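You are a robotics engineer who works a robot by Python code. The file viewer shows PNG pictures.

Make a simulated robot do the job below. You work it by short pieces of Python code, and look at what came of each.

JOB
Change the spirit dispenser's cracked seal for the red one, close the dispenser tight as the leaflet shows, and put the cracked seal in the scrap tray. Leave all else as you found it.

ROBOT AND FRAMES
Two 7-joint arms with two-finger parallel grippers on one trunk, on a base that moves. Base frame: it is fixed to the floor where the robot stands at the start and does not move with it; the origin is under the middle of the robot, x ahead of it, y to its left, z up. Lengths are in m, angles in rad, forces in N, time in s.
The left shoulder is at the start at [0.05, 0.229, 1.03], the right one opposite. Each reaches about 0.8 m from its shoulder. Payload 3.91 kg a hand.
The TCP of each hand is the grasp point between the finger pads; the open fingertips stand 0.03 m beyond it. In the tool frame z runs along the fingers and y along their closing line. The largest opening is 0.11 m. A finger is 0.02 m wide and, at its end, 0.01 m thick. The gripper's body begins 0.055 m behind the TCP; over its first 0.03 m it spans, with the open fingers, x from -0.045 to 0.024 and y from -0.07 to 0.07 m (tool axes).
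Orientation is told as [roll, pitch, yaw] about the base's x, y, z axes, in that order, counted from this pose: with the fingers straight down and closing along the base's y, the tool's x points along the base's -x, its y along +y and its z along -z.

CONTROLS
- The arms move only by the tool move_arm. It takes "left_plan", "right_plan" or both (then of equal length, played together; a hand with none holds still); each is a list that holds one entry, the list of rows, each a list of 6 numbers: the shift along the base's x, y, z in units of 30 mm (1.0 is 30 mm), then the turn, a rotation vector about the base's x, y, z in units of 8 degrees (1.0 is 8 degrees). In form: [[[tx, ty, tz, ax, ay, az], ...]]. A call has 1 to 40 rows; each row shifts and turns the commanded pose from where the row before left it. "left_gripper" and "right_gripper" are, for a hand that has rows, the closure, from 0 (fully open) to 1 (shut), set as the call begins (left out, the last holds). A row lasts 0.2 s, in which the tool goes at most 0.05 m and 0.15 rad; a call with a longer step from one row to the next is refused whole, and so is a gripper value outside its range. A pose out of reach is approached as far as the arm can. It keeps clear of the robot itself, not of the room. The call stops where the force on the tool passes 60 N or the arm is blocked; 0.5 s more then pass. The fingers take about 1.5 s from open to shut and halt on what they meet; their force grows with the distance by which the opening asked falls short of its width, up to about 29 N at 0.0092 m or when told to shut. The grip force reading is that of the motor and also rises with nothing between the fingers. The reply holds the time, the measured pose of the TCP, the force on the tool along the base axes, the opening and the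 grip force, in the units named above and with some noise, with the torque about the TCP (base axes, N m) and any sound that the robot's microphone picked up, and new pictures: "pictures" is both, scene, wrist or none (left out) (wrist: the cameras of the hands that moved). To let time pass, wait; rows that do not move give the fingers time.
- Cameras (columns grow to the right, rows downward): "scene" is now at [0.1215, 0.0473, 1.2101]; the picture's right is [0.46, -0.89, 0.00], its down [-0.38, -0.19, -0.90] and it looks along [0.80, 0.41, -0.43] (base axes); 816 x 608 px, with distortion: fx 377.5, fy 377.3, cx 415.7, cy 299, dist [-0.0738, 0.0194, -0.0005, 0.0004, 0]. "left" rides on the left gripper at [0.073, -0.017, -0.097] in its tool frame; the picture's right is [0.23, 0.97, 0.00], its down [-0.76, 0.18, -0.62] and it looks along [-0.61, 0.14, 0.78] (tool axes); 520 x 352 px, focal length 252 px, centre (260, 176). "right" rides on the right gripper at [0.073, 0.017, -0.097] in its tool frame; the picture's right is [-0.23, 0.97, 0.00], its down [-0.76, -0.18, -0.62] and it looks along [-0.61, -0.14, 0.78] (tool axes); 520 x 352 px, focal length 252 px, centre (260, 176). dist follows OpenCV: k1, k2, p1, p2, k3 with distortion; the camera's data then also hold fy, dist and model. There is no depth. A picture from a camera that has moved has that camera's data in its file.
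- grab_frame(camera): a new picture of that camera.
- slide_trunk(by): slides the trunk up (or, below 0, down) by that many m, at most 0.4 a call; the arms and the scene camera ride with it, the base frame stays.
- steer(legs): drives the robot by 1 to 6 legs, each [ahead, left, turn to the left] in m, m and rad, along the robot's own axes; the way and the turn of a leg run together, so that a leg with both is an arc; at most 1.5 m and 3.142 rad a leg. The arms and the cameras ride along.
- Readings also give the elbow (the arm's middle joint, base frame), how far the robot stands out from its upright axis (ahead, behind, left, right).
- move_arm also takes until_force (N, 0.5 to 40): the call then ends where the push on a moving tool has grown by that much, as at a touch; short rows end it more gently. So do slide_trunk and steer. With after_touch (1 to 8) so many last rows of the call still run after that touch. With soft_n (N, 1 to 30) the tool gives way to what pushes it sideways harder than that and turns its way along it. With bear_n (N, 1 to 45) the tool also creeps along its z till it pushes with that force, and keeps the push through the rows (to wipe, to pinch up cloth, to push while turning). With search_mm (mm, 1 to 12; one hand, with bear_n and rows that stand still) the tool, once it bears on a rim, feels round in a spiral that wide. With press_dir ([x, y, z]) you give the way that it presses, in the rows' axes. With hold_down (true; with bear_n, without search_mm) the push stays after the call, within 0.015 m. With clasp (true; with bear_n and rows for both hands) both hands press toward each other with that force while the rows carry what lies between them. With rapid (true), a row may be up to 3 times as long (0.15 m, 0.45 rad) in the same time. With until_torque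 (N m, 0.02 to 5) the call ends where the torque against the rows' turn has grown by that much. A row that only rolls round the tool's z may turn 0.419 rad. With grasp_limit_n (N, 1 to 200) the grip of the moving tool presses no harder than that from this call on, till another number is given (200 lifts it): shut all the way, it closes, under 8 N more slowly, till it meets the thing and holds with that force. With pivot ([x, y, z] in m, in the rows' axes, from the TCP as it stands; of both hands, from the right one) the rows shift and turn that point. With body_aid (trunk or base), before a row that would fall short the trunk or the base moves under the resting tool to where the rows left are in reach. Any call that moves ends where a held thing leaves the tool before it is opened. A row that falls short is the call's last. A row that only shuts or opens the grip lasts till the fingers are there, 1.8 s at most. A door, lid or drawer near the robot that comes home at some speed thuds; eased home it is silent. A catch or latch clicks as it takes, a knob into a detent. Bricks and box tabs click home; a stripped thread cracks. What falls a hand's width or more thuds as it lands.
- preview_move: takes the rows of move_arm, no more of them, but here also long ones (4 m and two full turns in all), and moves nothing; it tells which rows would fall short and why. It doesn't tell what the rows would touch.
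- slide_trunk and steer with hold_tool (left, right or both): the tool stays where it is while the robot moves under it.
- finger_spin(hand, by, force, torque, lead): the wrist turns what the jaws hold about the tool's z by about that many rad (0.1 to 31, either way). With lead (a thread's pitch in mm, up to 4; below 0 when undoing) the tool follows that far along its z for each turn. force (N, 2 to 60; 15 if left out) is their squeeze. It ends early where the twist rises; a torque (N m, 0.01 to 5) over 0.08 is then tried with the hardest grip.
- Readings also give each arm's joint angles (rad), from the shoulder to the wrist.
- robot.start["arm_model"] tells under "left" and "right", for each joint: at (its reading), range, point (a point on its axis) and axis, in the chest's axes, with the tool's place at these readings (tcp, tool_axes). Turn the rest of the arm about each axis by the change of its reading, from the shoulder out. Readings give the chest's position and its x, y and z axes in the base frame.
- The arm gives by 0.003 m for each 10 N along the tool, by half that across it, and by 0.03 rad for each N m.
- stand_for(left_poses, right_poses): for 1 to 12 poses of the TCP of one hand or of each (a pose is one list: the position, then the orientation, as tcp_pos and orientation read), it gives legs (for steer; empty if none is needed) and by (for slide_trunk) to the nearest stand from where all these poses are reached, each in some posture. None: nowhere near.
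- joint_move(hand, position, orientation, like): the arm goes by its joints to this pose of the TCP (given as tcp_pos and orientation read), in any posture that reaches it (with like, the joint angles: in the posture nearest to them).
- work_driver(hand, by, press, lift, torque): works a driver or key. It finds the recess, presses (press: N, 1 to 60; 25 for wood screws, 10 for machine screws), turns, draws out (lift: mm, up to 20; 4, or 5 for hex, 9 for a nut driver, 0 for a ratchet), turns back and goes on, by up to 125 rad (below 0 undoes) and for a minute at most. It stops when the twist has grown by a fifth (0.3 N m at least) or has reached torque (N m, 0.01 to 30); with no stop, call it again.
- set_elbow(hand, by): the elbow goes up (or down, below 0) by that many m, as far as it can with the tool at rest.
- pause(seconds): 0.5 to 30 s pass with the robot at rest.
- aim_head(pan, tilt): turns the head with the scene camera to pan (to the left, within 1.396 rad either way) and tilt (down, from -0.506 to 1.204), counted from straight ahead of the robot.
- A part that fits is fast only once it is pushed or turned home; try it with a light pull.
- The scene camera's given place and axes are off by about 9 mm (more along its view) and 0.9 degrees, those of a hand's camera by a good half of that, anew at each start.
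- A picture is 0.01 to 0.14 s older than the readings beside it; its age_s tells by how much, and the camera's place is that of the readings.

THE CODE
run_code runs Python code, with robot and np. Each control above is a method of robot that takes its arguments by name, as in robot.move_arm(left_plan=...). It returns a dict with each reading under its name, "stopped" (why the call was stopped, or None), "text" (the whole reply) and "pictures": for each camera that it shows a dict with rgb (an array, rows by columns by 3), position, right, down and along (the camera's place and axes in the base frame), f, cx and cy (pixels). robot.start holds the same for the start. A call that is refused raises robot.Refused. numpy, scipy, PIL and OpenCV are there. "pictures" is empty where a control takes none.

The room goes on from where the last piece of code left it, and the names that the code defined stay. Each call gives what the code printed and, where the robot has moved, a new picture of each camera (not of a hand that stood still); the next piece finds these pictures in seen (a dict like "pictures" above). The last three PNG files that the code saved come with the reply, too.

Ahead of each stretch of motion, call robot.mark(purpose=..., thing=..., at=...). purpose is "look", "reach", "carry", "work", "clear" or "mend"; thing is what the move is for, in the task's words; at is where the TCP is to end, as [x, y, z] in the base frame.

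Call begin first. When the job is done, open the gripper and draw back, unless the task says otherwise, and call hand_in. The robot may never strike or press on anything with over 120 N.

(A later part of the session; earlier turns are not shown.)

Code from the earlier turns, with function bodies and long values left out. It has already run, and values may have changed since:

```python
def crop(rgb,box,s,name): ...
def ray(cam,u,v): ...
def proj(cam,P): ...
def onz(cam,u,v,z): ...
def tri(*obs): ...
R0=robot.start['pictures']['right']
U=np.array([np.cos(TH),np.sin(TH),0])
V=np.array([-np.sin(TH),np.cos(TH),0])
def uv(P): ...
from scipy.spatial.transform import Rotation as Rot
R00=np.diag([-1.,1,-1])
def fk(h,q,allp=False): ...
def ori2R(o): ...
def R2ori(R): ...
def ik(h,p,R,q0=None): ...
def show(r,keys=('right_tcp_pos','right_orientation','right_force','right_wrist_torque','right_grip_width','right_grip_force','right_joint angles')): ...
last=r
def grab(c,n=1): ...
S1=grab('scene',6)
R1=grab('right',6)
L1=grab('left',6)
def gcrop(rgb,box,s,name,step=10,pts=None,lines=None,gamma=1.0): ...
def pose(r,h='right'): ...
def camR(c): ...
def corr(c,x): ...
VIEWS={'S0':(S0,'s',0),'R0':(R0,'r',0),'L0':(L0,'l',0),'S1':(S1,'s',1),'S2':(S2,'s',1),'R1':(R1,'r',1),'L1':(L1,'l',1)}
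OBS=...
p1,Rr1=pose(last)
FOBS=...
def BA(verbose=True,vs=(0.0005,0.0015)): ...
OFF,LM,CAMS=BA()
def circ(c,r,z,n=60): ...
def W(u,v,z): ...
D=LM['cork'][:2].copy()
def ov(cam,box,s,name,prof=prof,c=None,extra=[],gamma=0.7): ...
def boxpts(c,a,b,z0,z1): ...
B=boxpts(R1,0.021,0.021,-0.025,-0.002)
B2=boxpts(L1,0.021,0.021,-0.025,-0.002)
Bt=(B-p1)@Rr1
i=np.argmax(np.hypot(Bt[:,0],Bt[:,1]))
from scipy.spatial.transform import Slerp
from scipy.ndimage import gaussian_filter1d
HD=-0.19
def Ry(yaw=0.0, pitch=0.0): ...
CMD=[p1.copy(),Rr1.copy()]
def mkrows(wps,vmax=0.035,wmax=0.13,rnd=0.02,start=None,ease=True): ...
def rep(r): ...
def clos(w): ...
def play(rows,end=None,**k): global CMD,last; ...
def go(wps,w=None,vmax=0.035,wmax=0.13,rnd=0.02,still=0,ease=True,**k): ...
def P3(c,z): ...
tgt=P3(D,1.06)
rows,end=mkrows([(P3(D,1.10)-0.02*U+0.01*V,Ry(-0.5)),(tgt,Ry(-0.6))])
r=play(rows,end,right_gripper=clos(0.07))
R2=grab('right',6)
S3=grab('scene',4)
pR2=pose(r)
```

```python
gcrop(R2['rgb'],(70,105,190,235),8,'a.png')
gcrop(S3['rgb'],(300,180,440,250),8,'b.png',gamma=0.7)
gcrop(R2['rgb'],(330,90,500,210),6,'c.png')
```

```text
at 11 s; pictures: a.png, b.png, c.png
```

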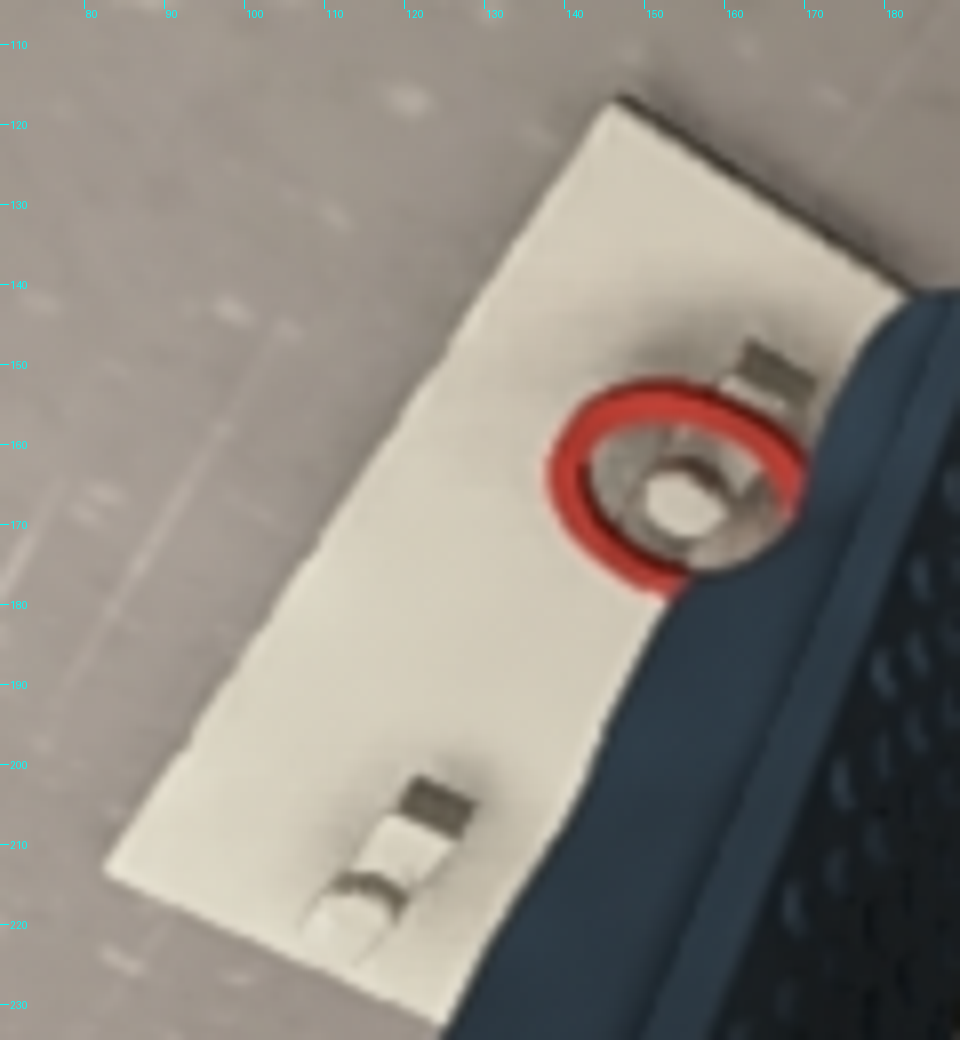

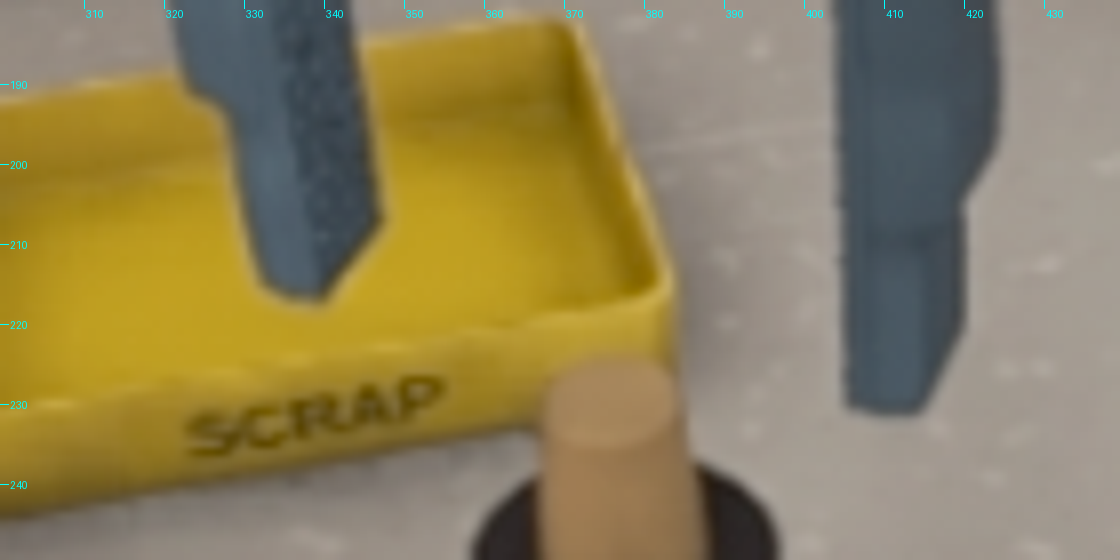

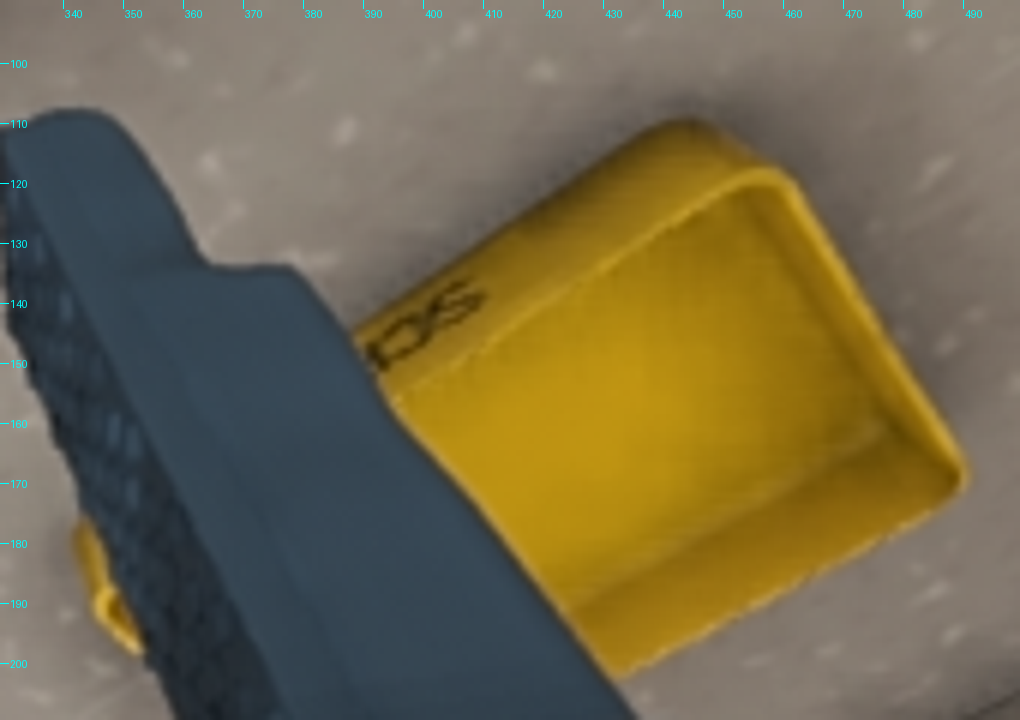

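```python
VIEWS['R2']=(R2,'r',1)
OBS['R2']=dict(cork=(265.1,128.3),pfr=(208.9,69.5),pbl=(336.5,64.7),sr=(228.1,100.1),mbl=(247.9,184.5),mfl=(146,116.5),mfr=(82.3,213.3),peg1=(155.2,167.4),peg2=(113.2,220.3),tfl=(457.5,118.3),tbl=(489.7,169.5),tfr=(346.5,190))
OBS['S2'].update(tfl=(290,231.5),tbl=(287.5,195.5),tfr=(382.5,216.5),tbr=(370.5,182.5))
OBS['S1'].update(tfr=(690,461.3),tbr=(683.5,413.5))
OBS['S0'].update(tfl=(433.5,273),tbl=(460,260.3),tfr=(491.5,290.3),tbr=(515.5,275))
p2,Rr2=pR2
FOBS+=[('R2',p2,Rr2,-1,1,.0701,(195.3,139.9)),('R2',p2,Rr2,-1,-1,.0701,(207.3,167.3)),('R2',p2,Rr2,1,1,.0701,(328.7,111.1)),('R2',p2,Rr2,1,-1,.0701,(331.1,144.5)),
('S2',p2,Rr2,1,1,.0701,(340,217.7)),('S2',p2,Rr2,1,-1,.0701,(347.5,207)),('S2',p2,Rr2,-1,1,.0701,(405,230.3))]
OFF,LM,CAMS=BA()
D=LM['cork'][:2].copy()
ov(CAMS['R2'],(210,40,320,150),8,'a.png',prof=[(0.0095,LM['cork'][2]),(0.012,LM['cork'][2]-0.028),(0.0215,LM['cork'][2]-0.028),(0.0215,LM['cork'][2]-0.042),(0.0225,0.9335)])
```

```text
S2 {'ltr': (-0.9, -0.2), 'lbr': (-0.2, -0.8)}
R1 {'sl': (1.1, 0.6), 'sr': (1.1, 0.1)}
S1 {'tfr': (-0.8, -0.0)}
S0 {}
R0 {}
L0 {}
L1 {}
R2 {'peg2': (0.4, -1.7)}
f R1 [0.5 0.1]
f R1 [0.2 0.3]
f R1 [0.  0.1]
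f R1 [-0.1  0.4]
f S2 [-0.1  0.2]
f S2 [ 0.  -0.6]
f S2 [ 0.3 -0. ]
f S1 [-0.1 -0.3]
f R2 [-0.4 -0.1]
f R2 [ 0.  -0.3]
f R2 [ 0.1 -0.1]
f R2 [-0.1 -2. ]
f S2 [-0.1 -0.2]
f S2 [0.1 0.2]
f S2 [0.4 0.2]
off {'s': array([-0.0003, -0.0011,  0.0176, -0.0052, -0.0053, -0.0036]), 'r': array([-0.0018, -0.0013,  0.0073, -0.    ,  0.0001,  0.0032]), 'l': array([ 0.0045, -0.0003, -0.0074,  0.0012,  0.0035, -0.005 ])} odo [-0.0006 -0.0004  0.0004] finger [ 0.0009 -0.0005 -0.0006] cost 27.517231855192044
cork [0.6615 0.3303 1.0157] [0.5845 0.4528 1.0157] [0.0006 0.0006 0.0022]
lbl [0.6244 0.8827 0.8547] [0.4406 0.9875 0.8547] [0.0021 0.0025 0.0035]
lbr [0.5452 0.4698 0.8546] [0.4433 0.567  0.8546] [0.0012 0.0008 0.0028]
ltl [0.7703 0.8521 1.1159] [0.5896 0.9858 1.1159] [0.0046 0.0041 0.003 ]
ltr [0.693  0.44   1.1136] [0.594  0.5666 1.1136] [0.0018 0.0007 0.0022]
mbl [0.7377 0.1619 0.8519] [0.692  0.3024 0.8519] [0.0021 0.0024 0.0039]
mbr [ 0.6934 -0.0723  0.8538] [0.6942 0.0641 0.8538] [0.0017 0.0022 0.0029]
mfl [0.5707 0.194  0.8531] [0.522  0.3015 0.8531] [0.0008 0.0011 0.0025]
mfr [ 0.5271 -0.0411  0.8534] [0.525  0.0624 0.8534] [0.0011 0.0018 0.0027]
pbl [0.7338 0.3672 0.8562] [0.6482 0.5031 0.8562] [0.0016 0.0009 0.0032]
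pbr [0.7159 0.2697 0.856 ] [0.6496 0.404  0.856 ] [0.002  0.0012 0.003 ]
peg1 [0.6058 0.1363 0.8708] [0.5676 0.2516 0.8708] [0.001  0.0019 0.003 ]
peg2 [ 0.5785 -0.0007  0.8718] [0.5676 0.112  0.8718] [0.0011 0.0017 0.0026]
pfl [0.6331 0.3853 0.8552] [0.5459 0.5012 0.8552] [0.0013 0.0008 0.0028]
pfr [0.6155 0.2893 0.8556] [0.5474 0.4036 0.8556] [0.0008 0.0009 0.0025]
sl [0.6733 0.3913 0.8563] [0.5842 0.515  0.8563] [0.0015 0.0008 0.0029]
sr [0.6495 0.2689 0.8554] [0.5847 0.3903 0.8554] [0.001  0.001  0.0027]
tbl [0.9965 0.3751 0.8765] [0.9044 0.562  0.8765] [0.0044 0.0013 0.0038]
tbr [0.9634 0.2229 0.8773] [0.9015 0.4063 0.8773] [0.003  0.0017 0.0031]
tfl [0.8879 0.3979 0.877 ] [0.7935 0.5632 0.877 ] [0.0031 0.0012 0.0035]
tfr [0.8541 0.2465 0.8776] [0.7898 0.4081 0.8776] [0.0023 0.0014 0.0031]
at 11 s; pictures: a.png
```

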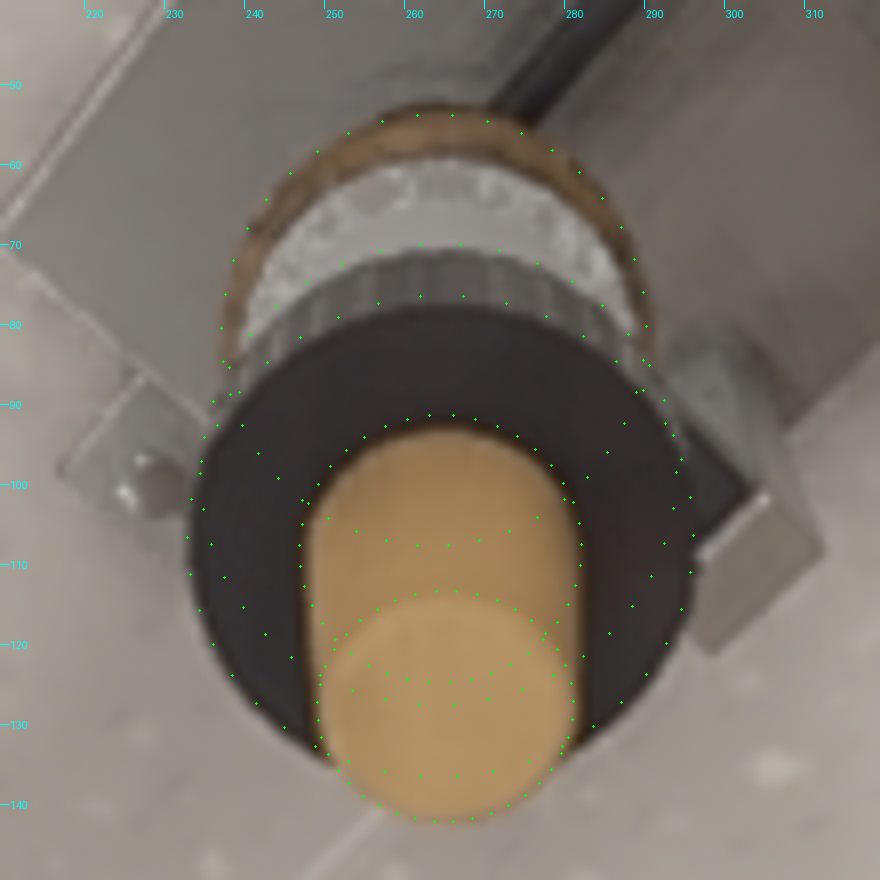

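```python
fr=[robot.grab_frame(camera='right')['pictures']['right'] for _ in range(5)]
print(np.array([np.r_[f['position'],f['along']] for f in fr]))
def rel(c,p,R):
    return R.T@(c['position']-p),R.T@camR(c)
for c,(p,R) in [(R0,pose(robot.start)),(R1,(p1,Rr1)),(R2,pR2)]:
    print(*rel(c,p,R))
```

```text
[[ 0.6224  0.3933  1.1573  0.3223 -0.5326 -0.7826]
 [ 0.6224  0.3933  1.1573  0.3223 -0.5326 -0.7826]
 [ 0.6224  0.3933  1.1573  0.3223 -0.5326 -0.7826]
 [ 0.6224  0.3933  1.1573  0.3223 -0.5326 -0.7826]
 [ 0.6224  0.3933  1.1573  0.3223 -0.5326 -0.7826]]
[ 0.0721  0.0169 -0.0963] [[-0.227  -0.7618 -0.6067]
 [ 0.9739 -0.1773 -0.1418]
 [ 0.0004 -0.623   0.7822]]
[ 0.073   0.017  -0.0962] [[-0.229  -0.7621 -0.6056]
 [ 0.9734 -0.1782 -0.144 ]
 [ 0.0018 -0.6225  0.7827]]
[ 0.0718  0.017  -0.0966] [[-0.2276 -0.7619 -0.6064]
 [ 0.9738 -0.1787 -0.141 ]
 [-0.001  -0.6226  0.7826]]
at 11 s; pictures: none, as the robot has not moved
```

```python
RELS=[rel(c,p,R) for c,(p,R) in [(R0,pose(robot.start)),(R1,(p1,Rr1)),(R2,pR2)]]
def tp(cam=None,add=False):
    cam=cam or robot.grab_frame(camera='right')['pictures']['right']
    if add: RELS.append(rel(cam,*pose(last)))
    o=np.mean([a for a,b in RELS]+[[0.073,0.017,-0.097]]*2,0);Rc=Rot.from_matrix([b for a,b in RELS]).mean().as_matrix()
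    R=Rot.from_matrix(camR(cam)@Rc.T).as_matrix();return cam['position']-R@o,R
pt,Rt=tp();print(pt,R2ori(Rt))
CMD=[pt,Rt]
robot.mark(purpose='reach',thing='dispenser cap',at=list(P3(D,1.006)))
r=go([(P3(D,1.006),Ry(-0.6))],w=0.056,vmax=0.02)
R3=grab('right',4);pt,Rt=tp(R3,True);print(pt,R2ori(Rt))
ov(corr(R3,OFF['r']),(190,70,340,220),6,'a.png',prof=[(0.0095,1.0157),(0.0215,0.9885),(0.0215,0.9742),(0.0225,0.9335)])
S4=grab('scene',4);gcrop(S4['rgb'],(330,200,430,320),8,'b.png',gamma=0.7)
```

```text
[0.661  0.3296 1.0607] [-0.0026  0.0008 -0.7927]
t 12.3 stop: None | p [0.6626 0.3299 1.0052] uvz [0.5857 0.4526 1.0052] rpy [-0.003  0.002 -0.795] F [0.0, 0.4, 0.8] T [-0.02, -0.01, 0.0] w 0.0562 gf 0.2 q [1.777, 0.489, -1.653, 1.744, -1.386, 1.559, -1.288]
    right joints allow a turn about the tool's z of: [4.363, -1.745]
[0.6617 0.3307 1.0052] [-0.0036  0.0012 -0.7926]
at 12 s; pictures: scene, right, a.png, b.png
```

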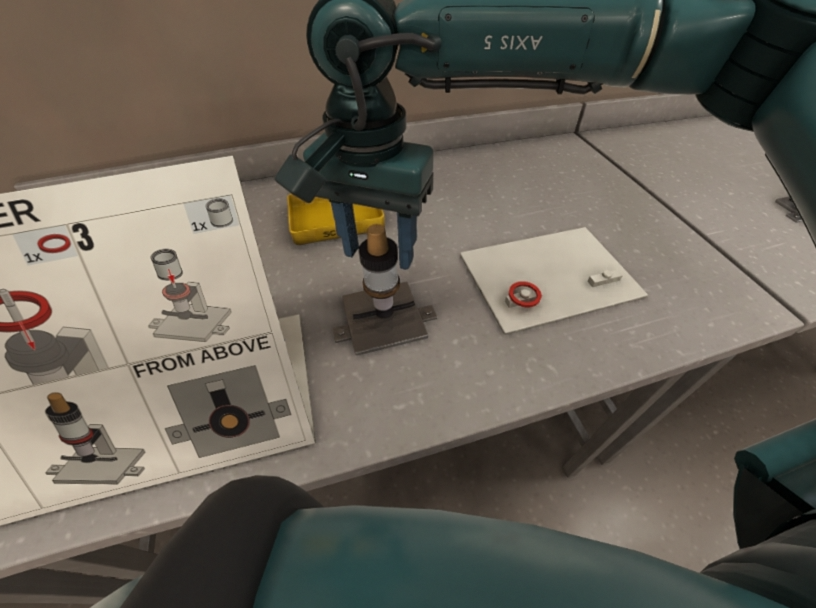

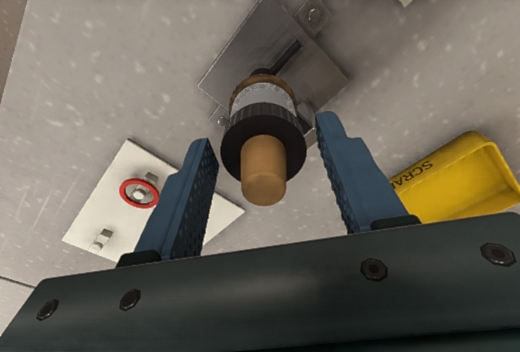

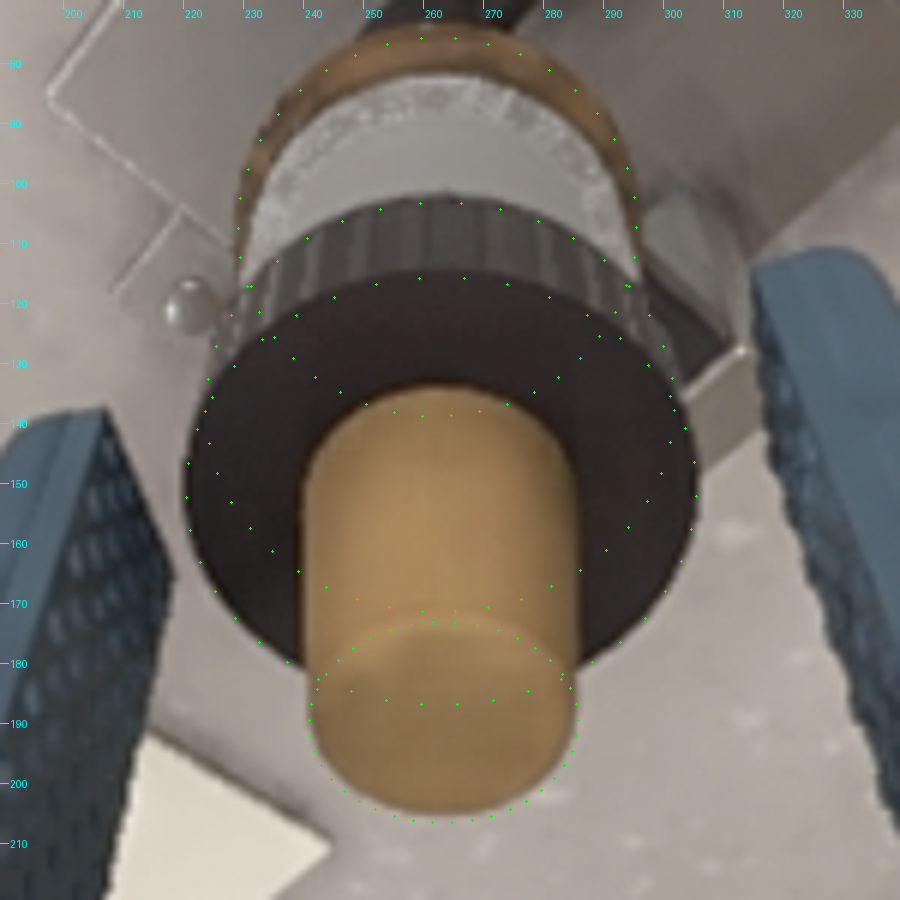

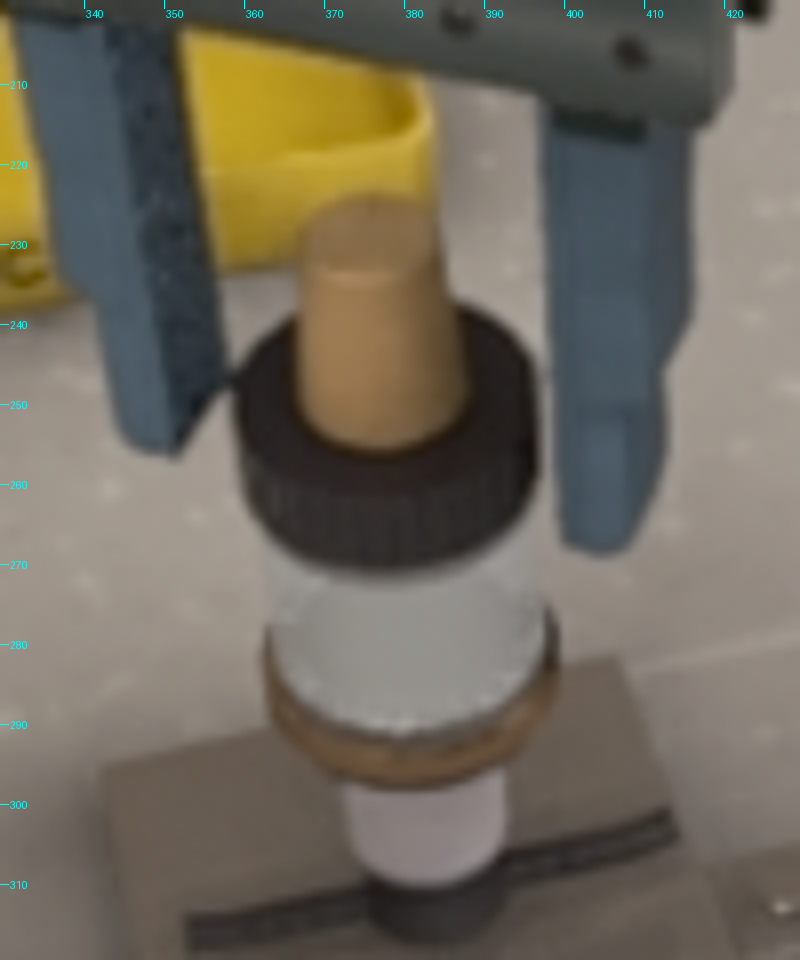

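```python
Z0=[0.]*6
robot.mark(purpose='work',thing='dispenser cap',at=list(P3(D,1.006)))
r=play([Z0],CMD,right_gripper=1.0)
R4=grab('right',2);print(tp(R4,True)[0])
```

```text
t 13.3 stop: None | p [0.6622 0.3297 1.0056] uvz [0.5853 0.4523 1.0056] rpy [ 0.003  0.004 -0.785] F [-0.8, 0.3, -0.4] T [-0.04, -0.06, 0.05] w 0.0428 gf 28.6 q [1.775, 0.496, -1.649, 1.751, -1.388, 1.555, -1.295]
    right_mean force: [0.1, 0.23, -0.3]
    right joints allow a turn about the tool's z of: [4.363, -1.745]
[0.6612 0.3298 1.0047]
at 13 s; pictures: scene, right
```

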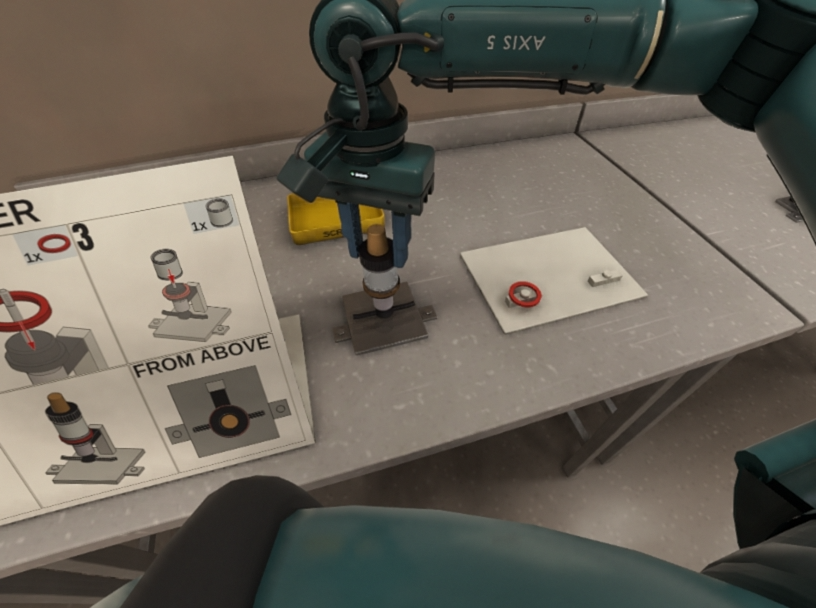

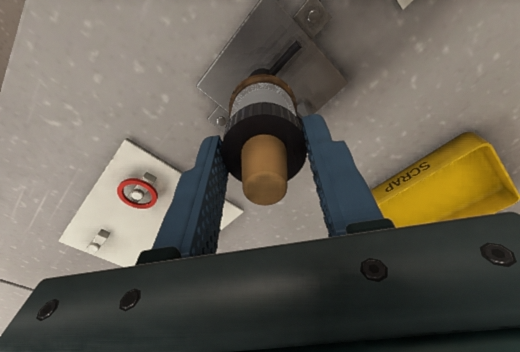

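```python
def yawof(R): return float(R2ori(R)[2]-HD)
def turn(by,dz=0.,step=0.14,still=2,**k):
    n=int(np.ceil(abs(by)/step));row=[0,0,dz/n/0.03,0,0,by/n/np.radians(8)]
    end=[CMD[0]+[0,0,dz],Rot.from_rotvec([0,0,by]).as_matrix()@CMD[1]]
    return play([[float(x) for x in row]]*n+[Z0]*still,end,**k)
r=turn(1.6,0.0006)
R5=grab('right',2);pt,Rt=tp(R5,True);print(pt,R2ori(Rt))
S5=grab('scene',4);gcrop(S5['rgb'],(330,200,430,320),8,'b.png',gamma=0.7)
gcrop(R5['rgb'],(190,60,340,220),6,'a.png',gamma=0.7)
```

```text
t 16.2 stop: None | p [0.6617 0.3309 1.0051] uvz [0.5846 0.4534 1.0051] rpy [0.004 0.    0.811] F [-0.4, -2.7, 2.3] T [0.03, 0.03, -0.03] w 0.0428 gf 29.3 q [1.705, 0.492, -1.564, 1.745, -1.438, 1.621, -2.882]
    right_mean force: [-1.34, -2.77, 2.23]
    right joints allow a turn about the tool's z of: [6.283, 0.0]
[0.6622 0.3304 1.0058] [0.0048 0.0023 0.8091]
at 16 s; pictures: scene, right, b.png, a.png
```

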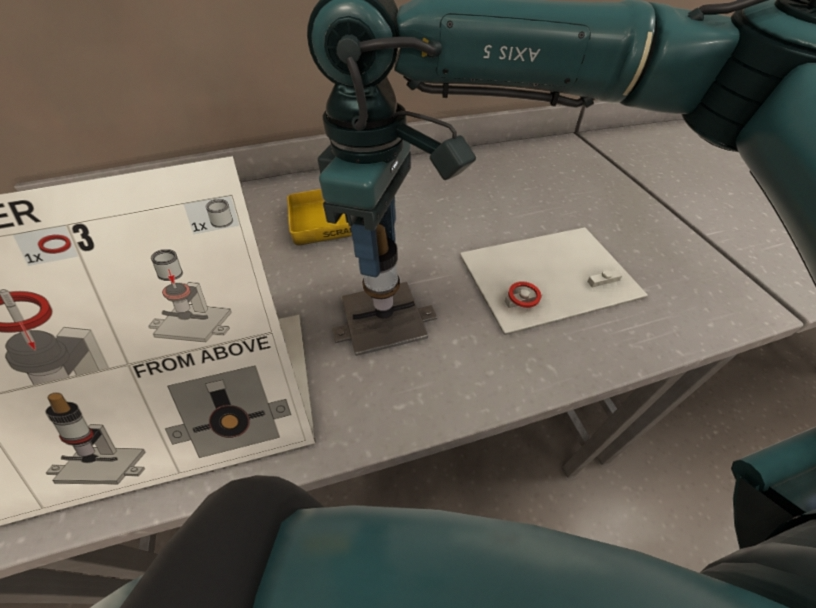

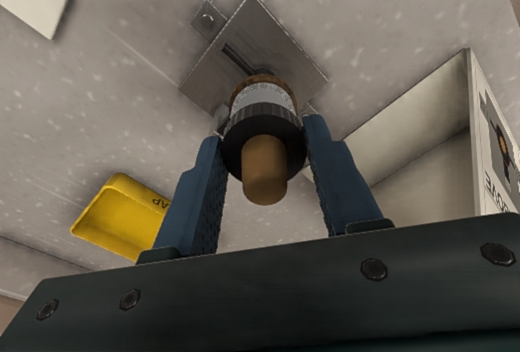

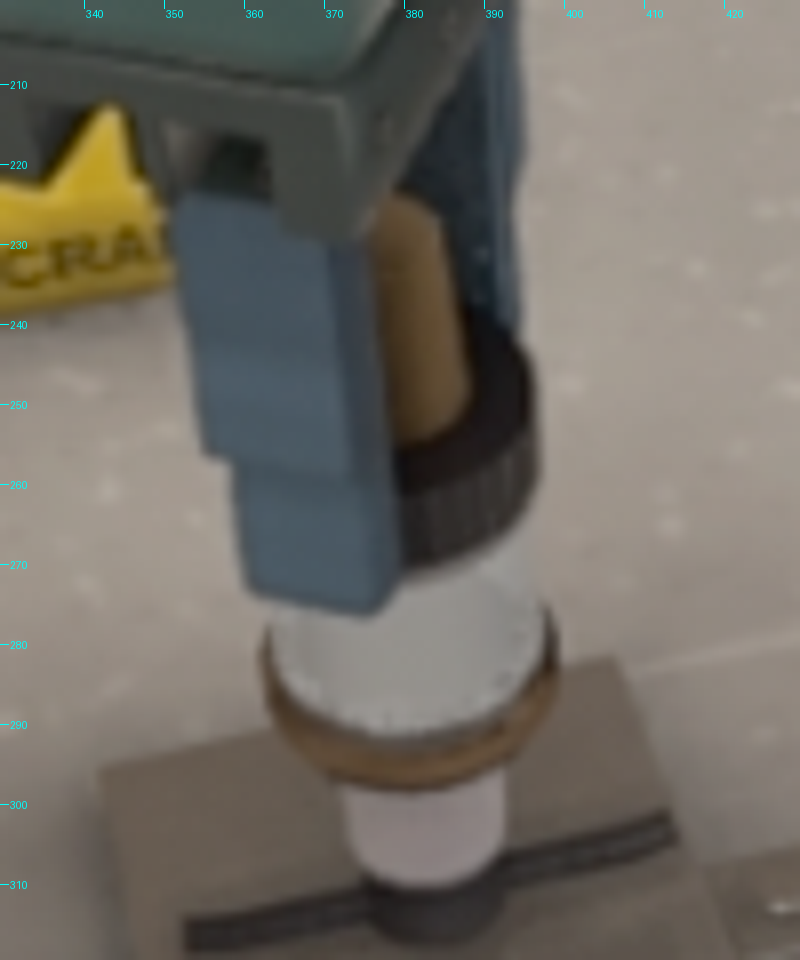

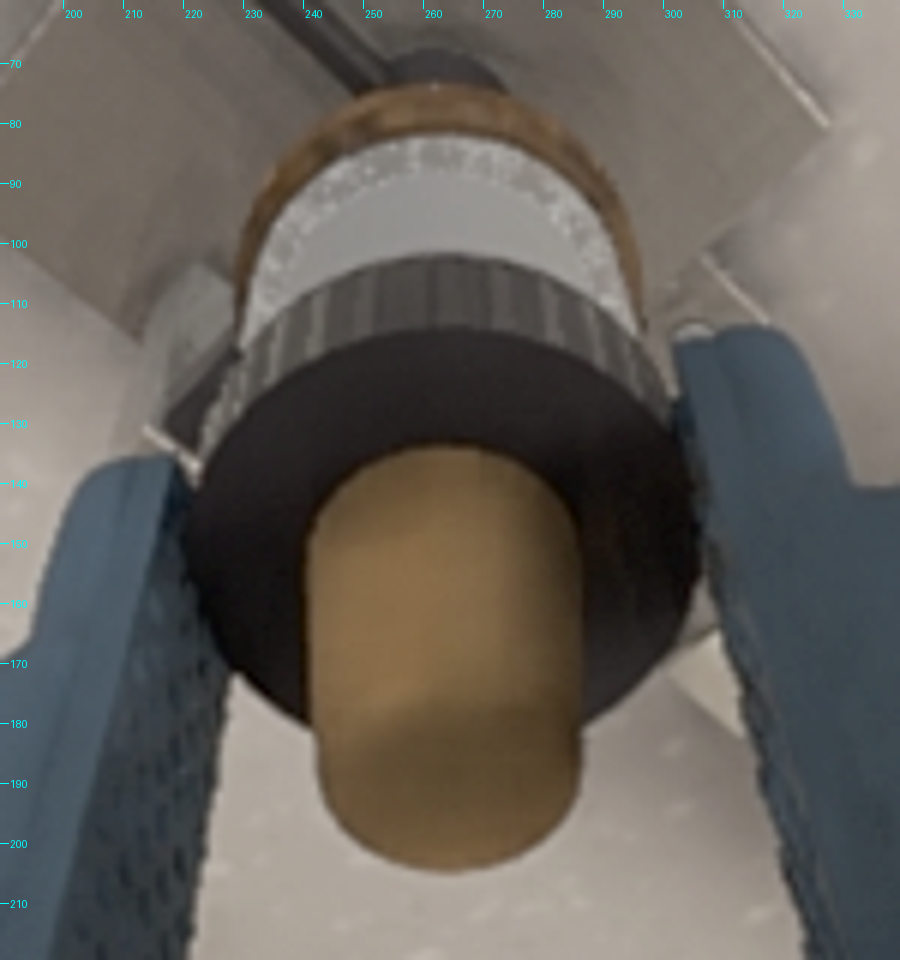

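```python
def roll(by,n=None):
    n=n or int(np.ceil(abs(by)/0.38))
    end=[CMD[0].copy(),Rot.from_rotvec([0,0,by]).as_matrix()@CMD[1]]
    return play([[0,0,0,0,0,float(by/n/np.radians(8))]]*n,end)
def regrip(back):
    play([Z0],CMD,right_gripper=clos(0.052))
    roll(back)
    return play([Z0],CMD,right_gripper=1.0)
TOT=1.6
r=regrip(-1.72);a=tp(add=True);print(a[0])
r=turn(1.72,0.002,step=0.145,still=3);TOT+=1.72
R6=grab('right',2);pt,Rt=tp(R6,True);print(pt,R2ori(Rt),CMD[0])
gcrop(R6['rgb'],(190,60,340,220),6,'a.png',gamma=0.7)
```

```text
t 16.8 stop: None | p [0.6622 0.3318 1.0051] uvz [0.5849 0.4544 1.0051] rpy [0.003 0.002 0.81 ] F [-1.1, 0.5, 0.4] T [-0.02, 0.02, -0.03] w 0.0517 gf 0.0 q [1.705, 0.49, -1.566, 1.744, -1.44, 1.62, -2.882]
    right_mean force: [-0.82, -0.71, 1.24]
    right joints allow a turn about the tool's z of: [6.283, 0.0]
t 18.3 stop: None | p [0.6619 0.3313 1.0053] uvz [0.5847 0.4539 1.0053] rpy [ 0.     0.002 -0.909] F [0.3, -0.7, 0.2] T [0.02, 0.0, -0.04] w 0.0517 gf 0.1 q [1.78, 0.49, -1.653, 1.745, -1.384, 1.557, -1.169]
    right joints allow a turn about the tool's z of: [4.538, -1.745]
t 19.2 stop: None | p [0.663  0.3303 1.007 ] uvz [0.586  0.4531 1.007 ] rpy [-0.003  0.001 -0.914] F [-0.7, -2.1, 0.0] T [0.0, 0.01, 0.01] w 0.0418 gf 28.8 q [1.78, 0.49, -1.653, 1.744, -1.384, 1.559, -1.169]
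    right_mean force: [-1.24, -1.46, -0.03]
    right joints allow a turn about the tool's z of: [4.538, -1.745]
[0.6633 0.3296 1.0047]
t 22.3 stop: None | p [0.6629 0.3306 1.0073] uvz [0.5858 0.4534 1.0073] rpy [-0.003  0.001  0.81 ] F [-0.6, 0.9, -2.3] T [-0.06, -0.09, 0.07] w 0.0418 gf 28.7 q [1.709, 0.494, -1.574, 1.752, -1.443, 1.611, -2.876]
    right_mean force: [-1.51, 0.07, -2.24]
    right joints allow a turn about the tool's z of: [6.283, 0.0]
[0.6615 0.3309 1.0058] [-0.003   0.      0.8103] [0.6615 0.3303 1.0086]
at 22 s; pictures: scene, a.png
```

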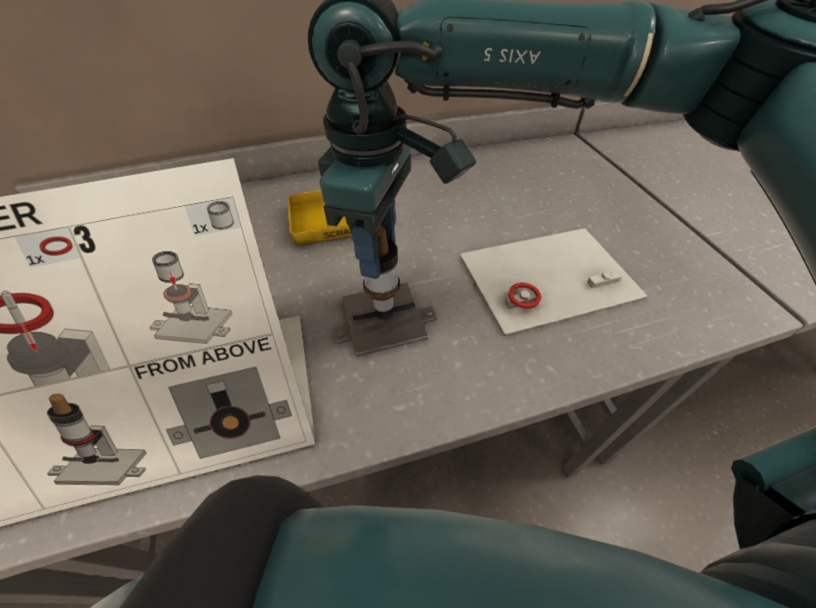

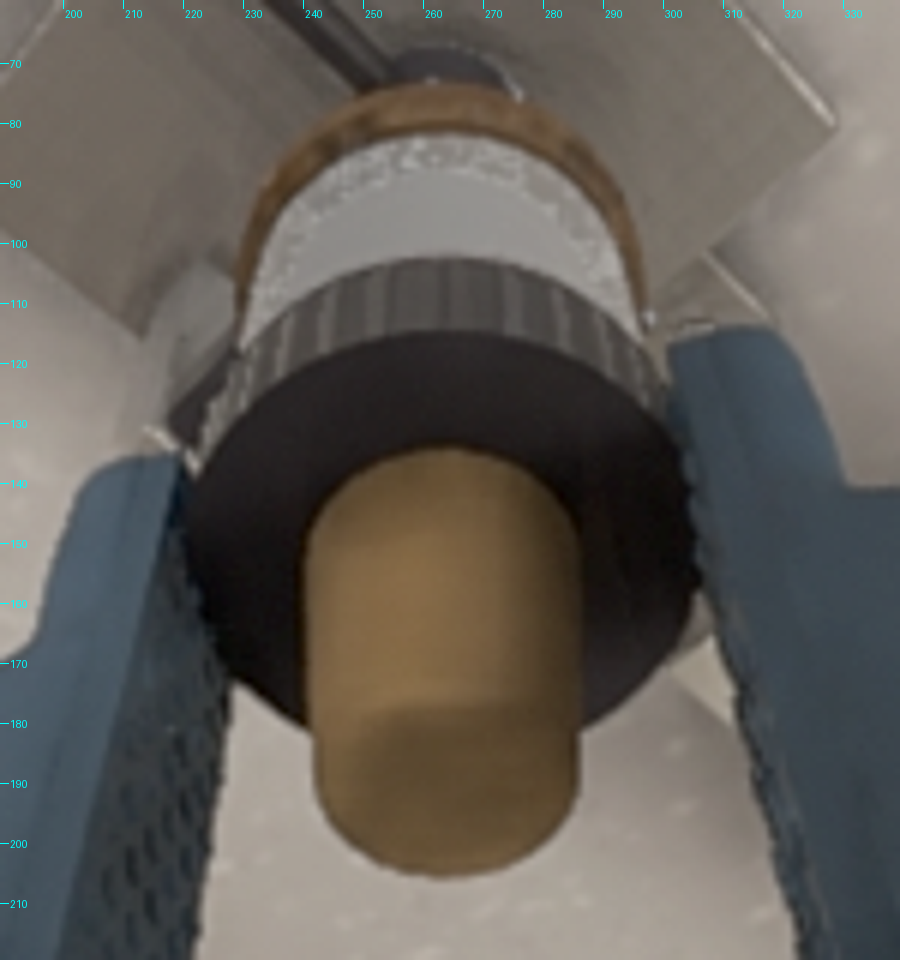

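```python
def roll(by,dz=0.,n=None):
    n=n or int(np.ceil(abs(by)/0.38))
    end=[CMD[0]+[0,0,dz],Rot.from_rotvec([0,0,by]).as_matrix()@CMD[1]]
    rows=[[0,0,0,0,0,float(by/n/np.radians(8))]]*n
    return rows,end
def stroke_off(by=1.72,back_dz=-0.0012,up=0.0022):
    global TOT,CMD
    play([[0,0,back_dz/0.03,0,0,0]],[CMD[0]+[0,0,back_dz],CMD[1]],right_gripper=clos(0.052))
    play(*roll(-by))
    play([Z0],CMD,right_gripper=1.0)
    r=turn(by,up,step=0.145,still=3);TOT+=by
    return r
print([k for k in last.keys() if 'mean' in k])
for i in range(2):
    r=stroke_off()
    fz=r['right_mean force'][2];print('TOT',TOT,'fz',fz,CMD[0])
    if fz>-1.0 or r['stopped']: break
R6=grab('right',2);gcrop(R6['rgb'],(190,60,340,220),6,'a.png',gamma=0.7)
```

```text
['left_mean force', 'right_mean force']
t 23.1 stop: None | p [0.6627 0.3295 1.0064] uvz [0.5858 0.4523 1.0064] rpy [ 0.005 -0.001  0.808] F [-0.1, 0.8, 0.4] T [-0.02, 0.01, 0.01] w 0.0519 gf 0.0 q [1.707, 0.494, -1.571, 1.745, -1.438, 1.613, -2.883]
    right joints allow a turn about the tool's z of: [6.283, 0.0]
t 24.6 stop: None | p [0.6625 0.3294 1.0066] uvz [0.5857 0.4521 1.0066] rpy [-0.001 -0.001 -0.913] F [0.1, -0.3, -0.2] T [-0.04, -0.02, 0.0] w 0.0519 gf 0.1 q [1.777, 0.49, -1.655, 1.747, -1.389, 1.553, -1.168]
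    right joints allow a turn about the tool's z of: [4.538, -1.745]
t 25.5 stop: None | p [0.6622 0.3309 1.0069] uvz [0.5851 0.4535 1.0069] rpy [-0.003 -0.001 -0.913] F [-0.3, -0.7, -0.4] T [0.01, -0.01, 0.03] w 0.0422 gf 29.6 q [1.778, 0.49, -1.653, 1.747, -1.388, 1.557, -1.168]
    right_mean force: [-0.39, -0.18, 0.21]
    right joints allow a turn about the tool's z of: [4.538, -1.745]
t 29.1 stop: None | p [0.6622 0.3311 1.0072] uvz [0.585  0.4537 1.0072] rpy [-0.001 -0.001  0.812] F [-1.2, -0.6, -2.7] T [0.02, -0.08, 0.03] w 0.0422 gf 29.3 q [1.714, 0.494, -1.562, 1.747, -1.435, 1.625, -2.88]
    right_mean force: [-0.76, -0.23, -0.47]
    right joints allow a turn about the tool's z of: [6.283, 0.0]
TOT 5.04 fz -0.47 [0.6615 0.3303 1.0096]
at 29 s; pictures: scene, a.png
```

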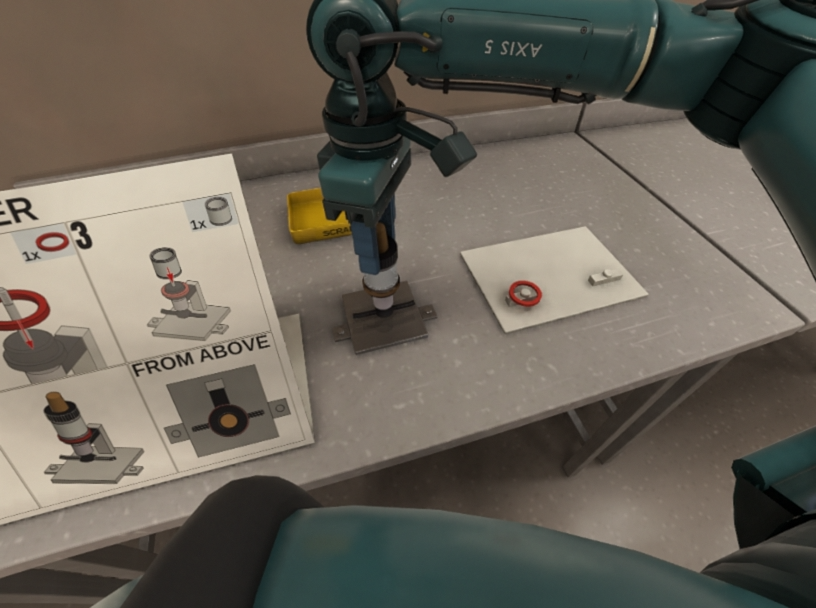

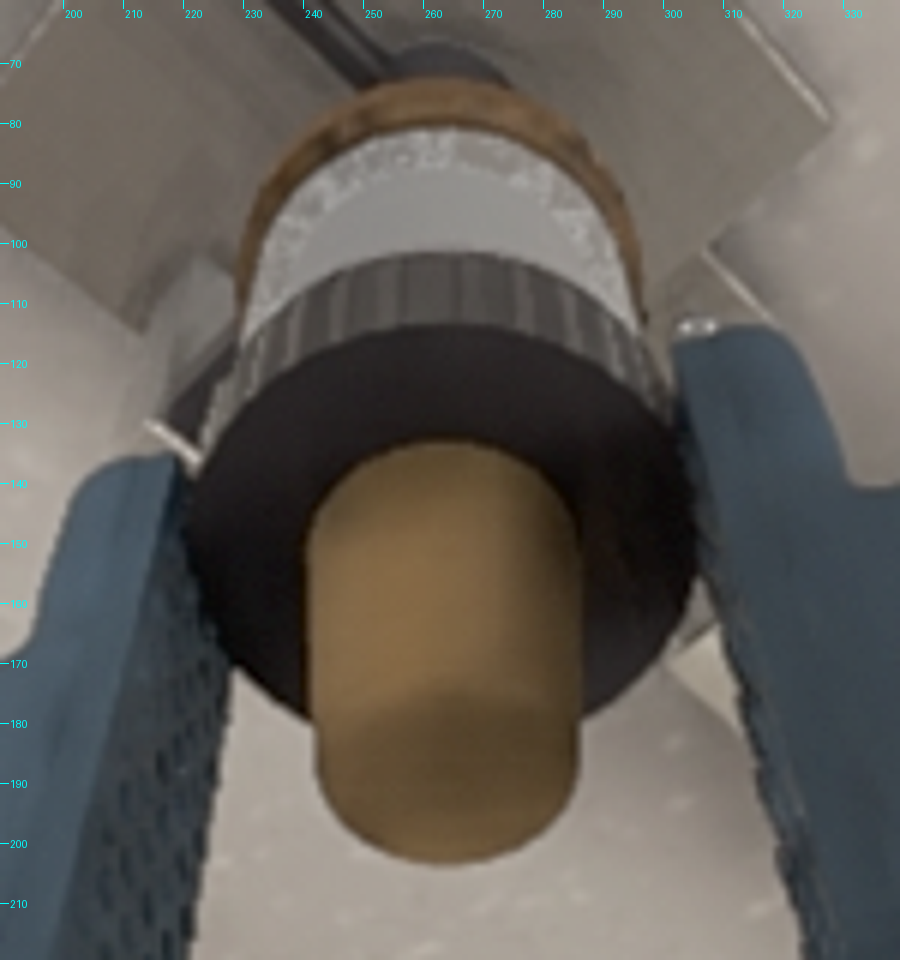

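```python
keep=[CMD[0].copy(),CMD[1].copy()]
rows=[[0,0,0.05,0,0,0]]*4+[[0,0,0.15,0,0,0]]*3
r=play(rows,[CMD[0]+[0,0,0.0195],CMD[1]],until_force=5)
R6=grab('right',2);gcrop(R6['rgb'],(190,60,340,220),6,'a.png',gamma=0.7)
```

```text
t 30.2 stop: stopped in row 3 (right hand): the force on the tool changed by as much as was asked; the commanded pose now lies on the row's line, as far along as the tool got | p [0.6622 0.3311 1.0072] uvz [0.585  0.4537 1.0072] rpy [-0.001 -0.002  0.812] F [-0.5, 0.4, -0.3] T [0.0, 0.03, 0.02] w 0.0422 gf 28.8 q [1.709, 0.494, -1.571, 1.751, -1.442, 1.614, -2.878]
    right joints allow a turn about the tool's z of: [6.283, 0.0]
    stopped in row 3 (right hand): the force on the tool changed by as much as was asked; the commanded pose now lies on the row's line, as far along as the tool got
at 30 s; pictures: scene, a.png
```

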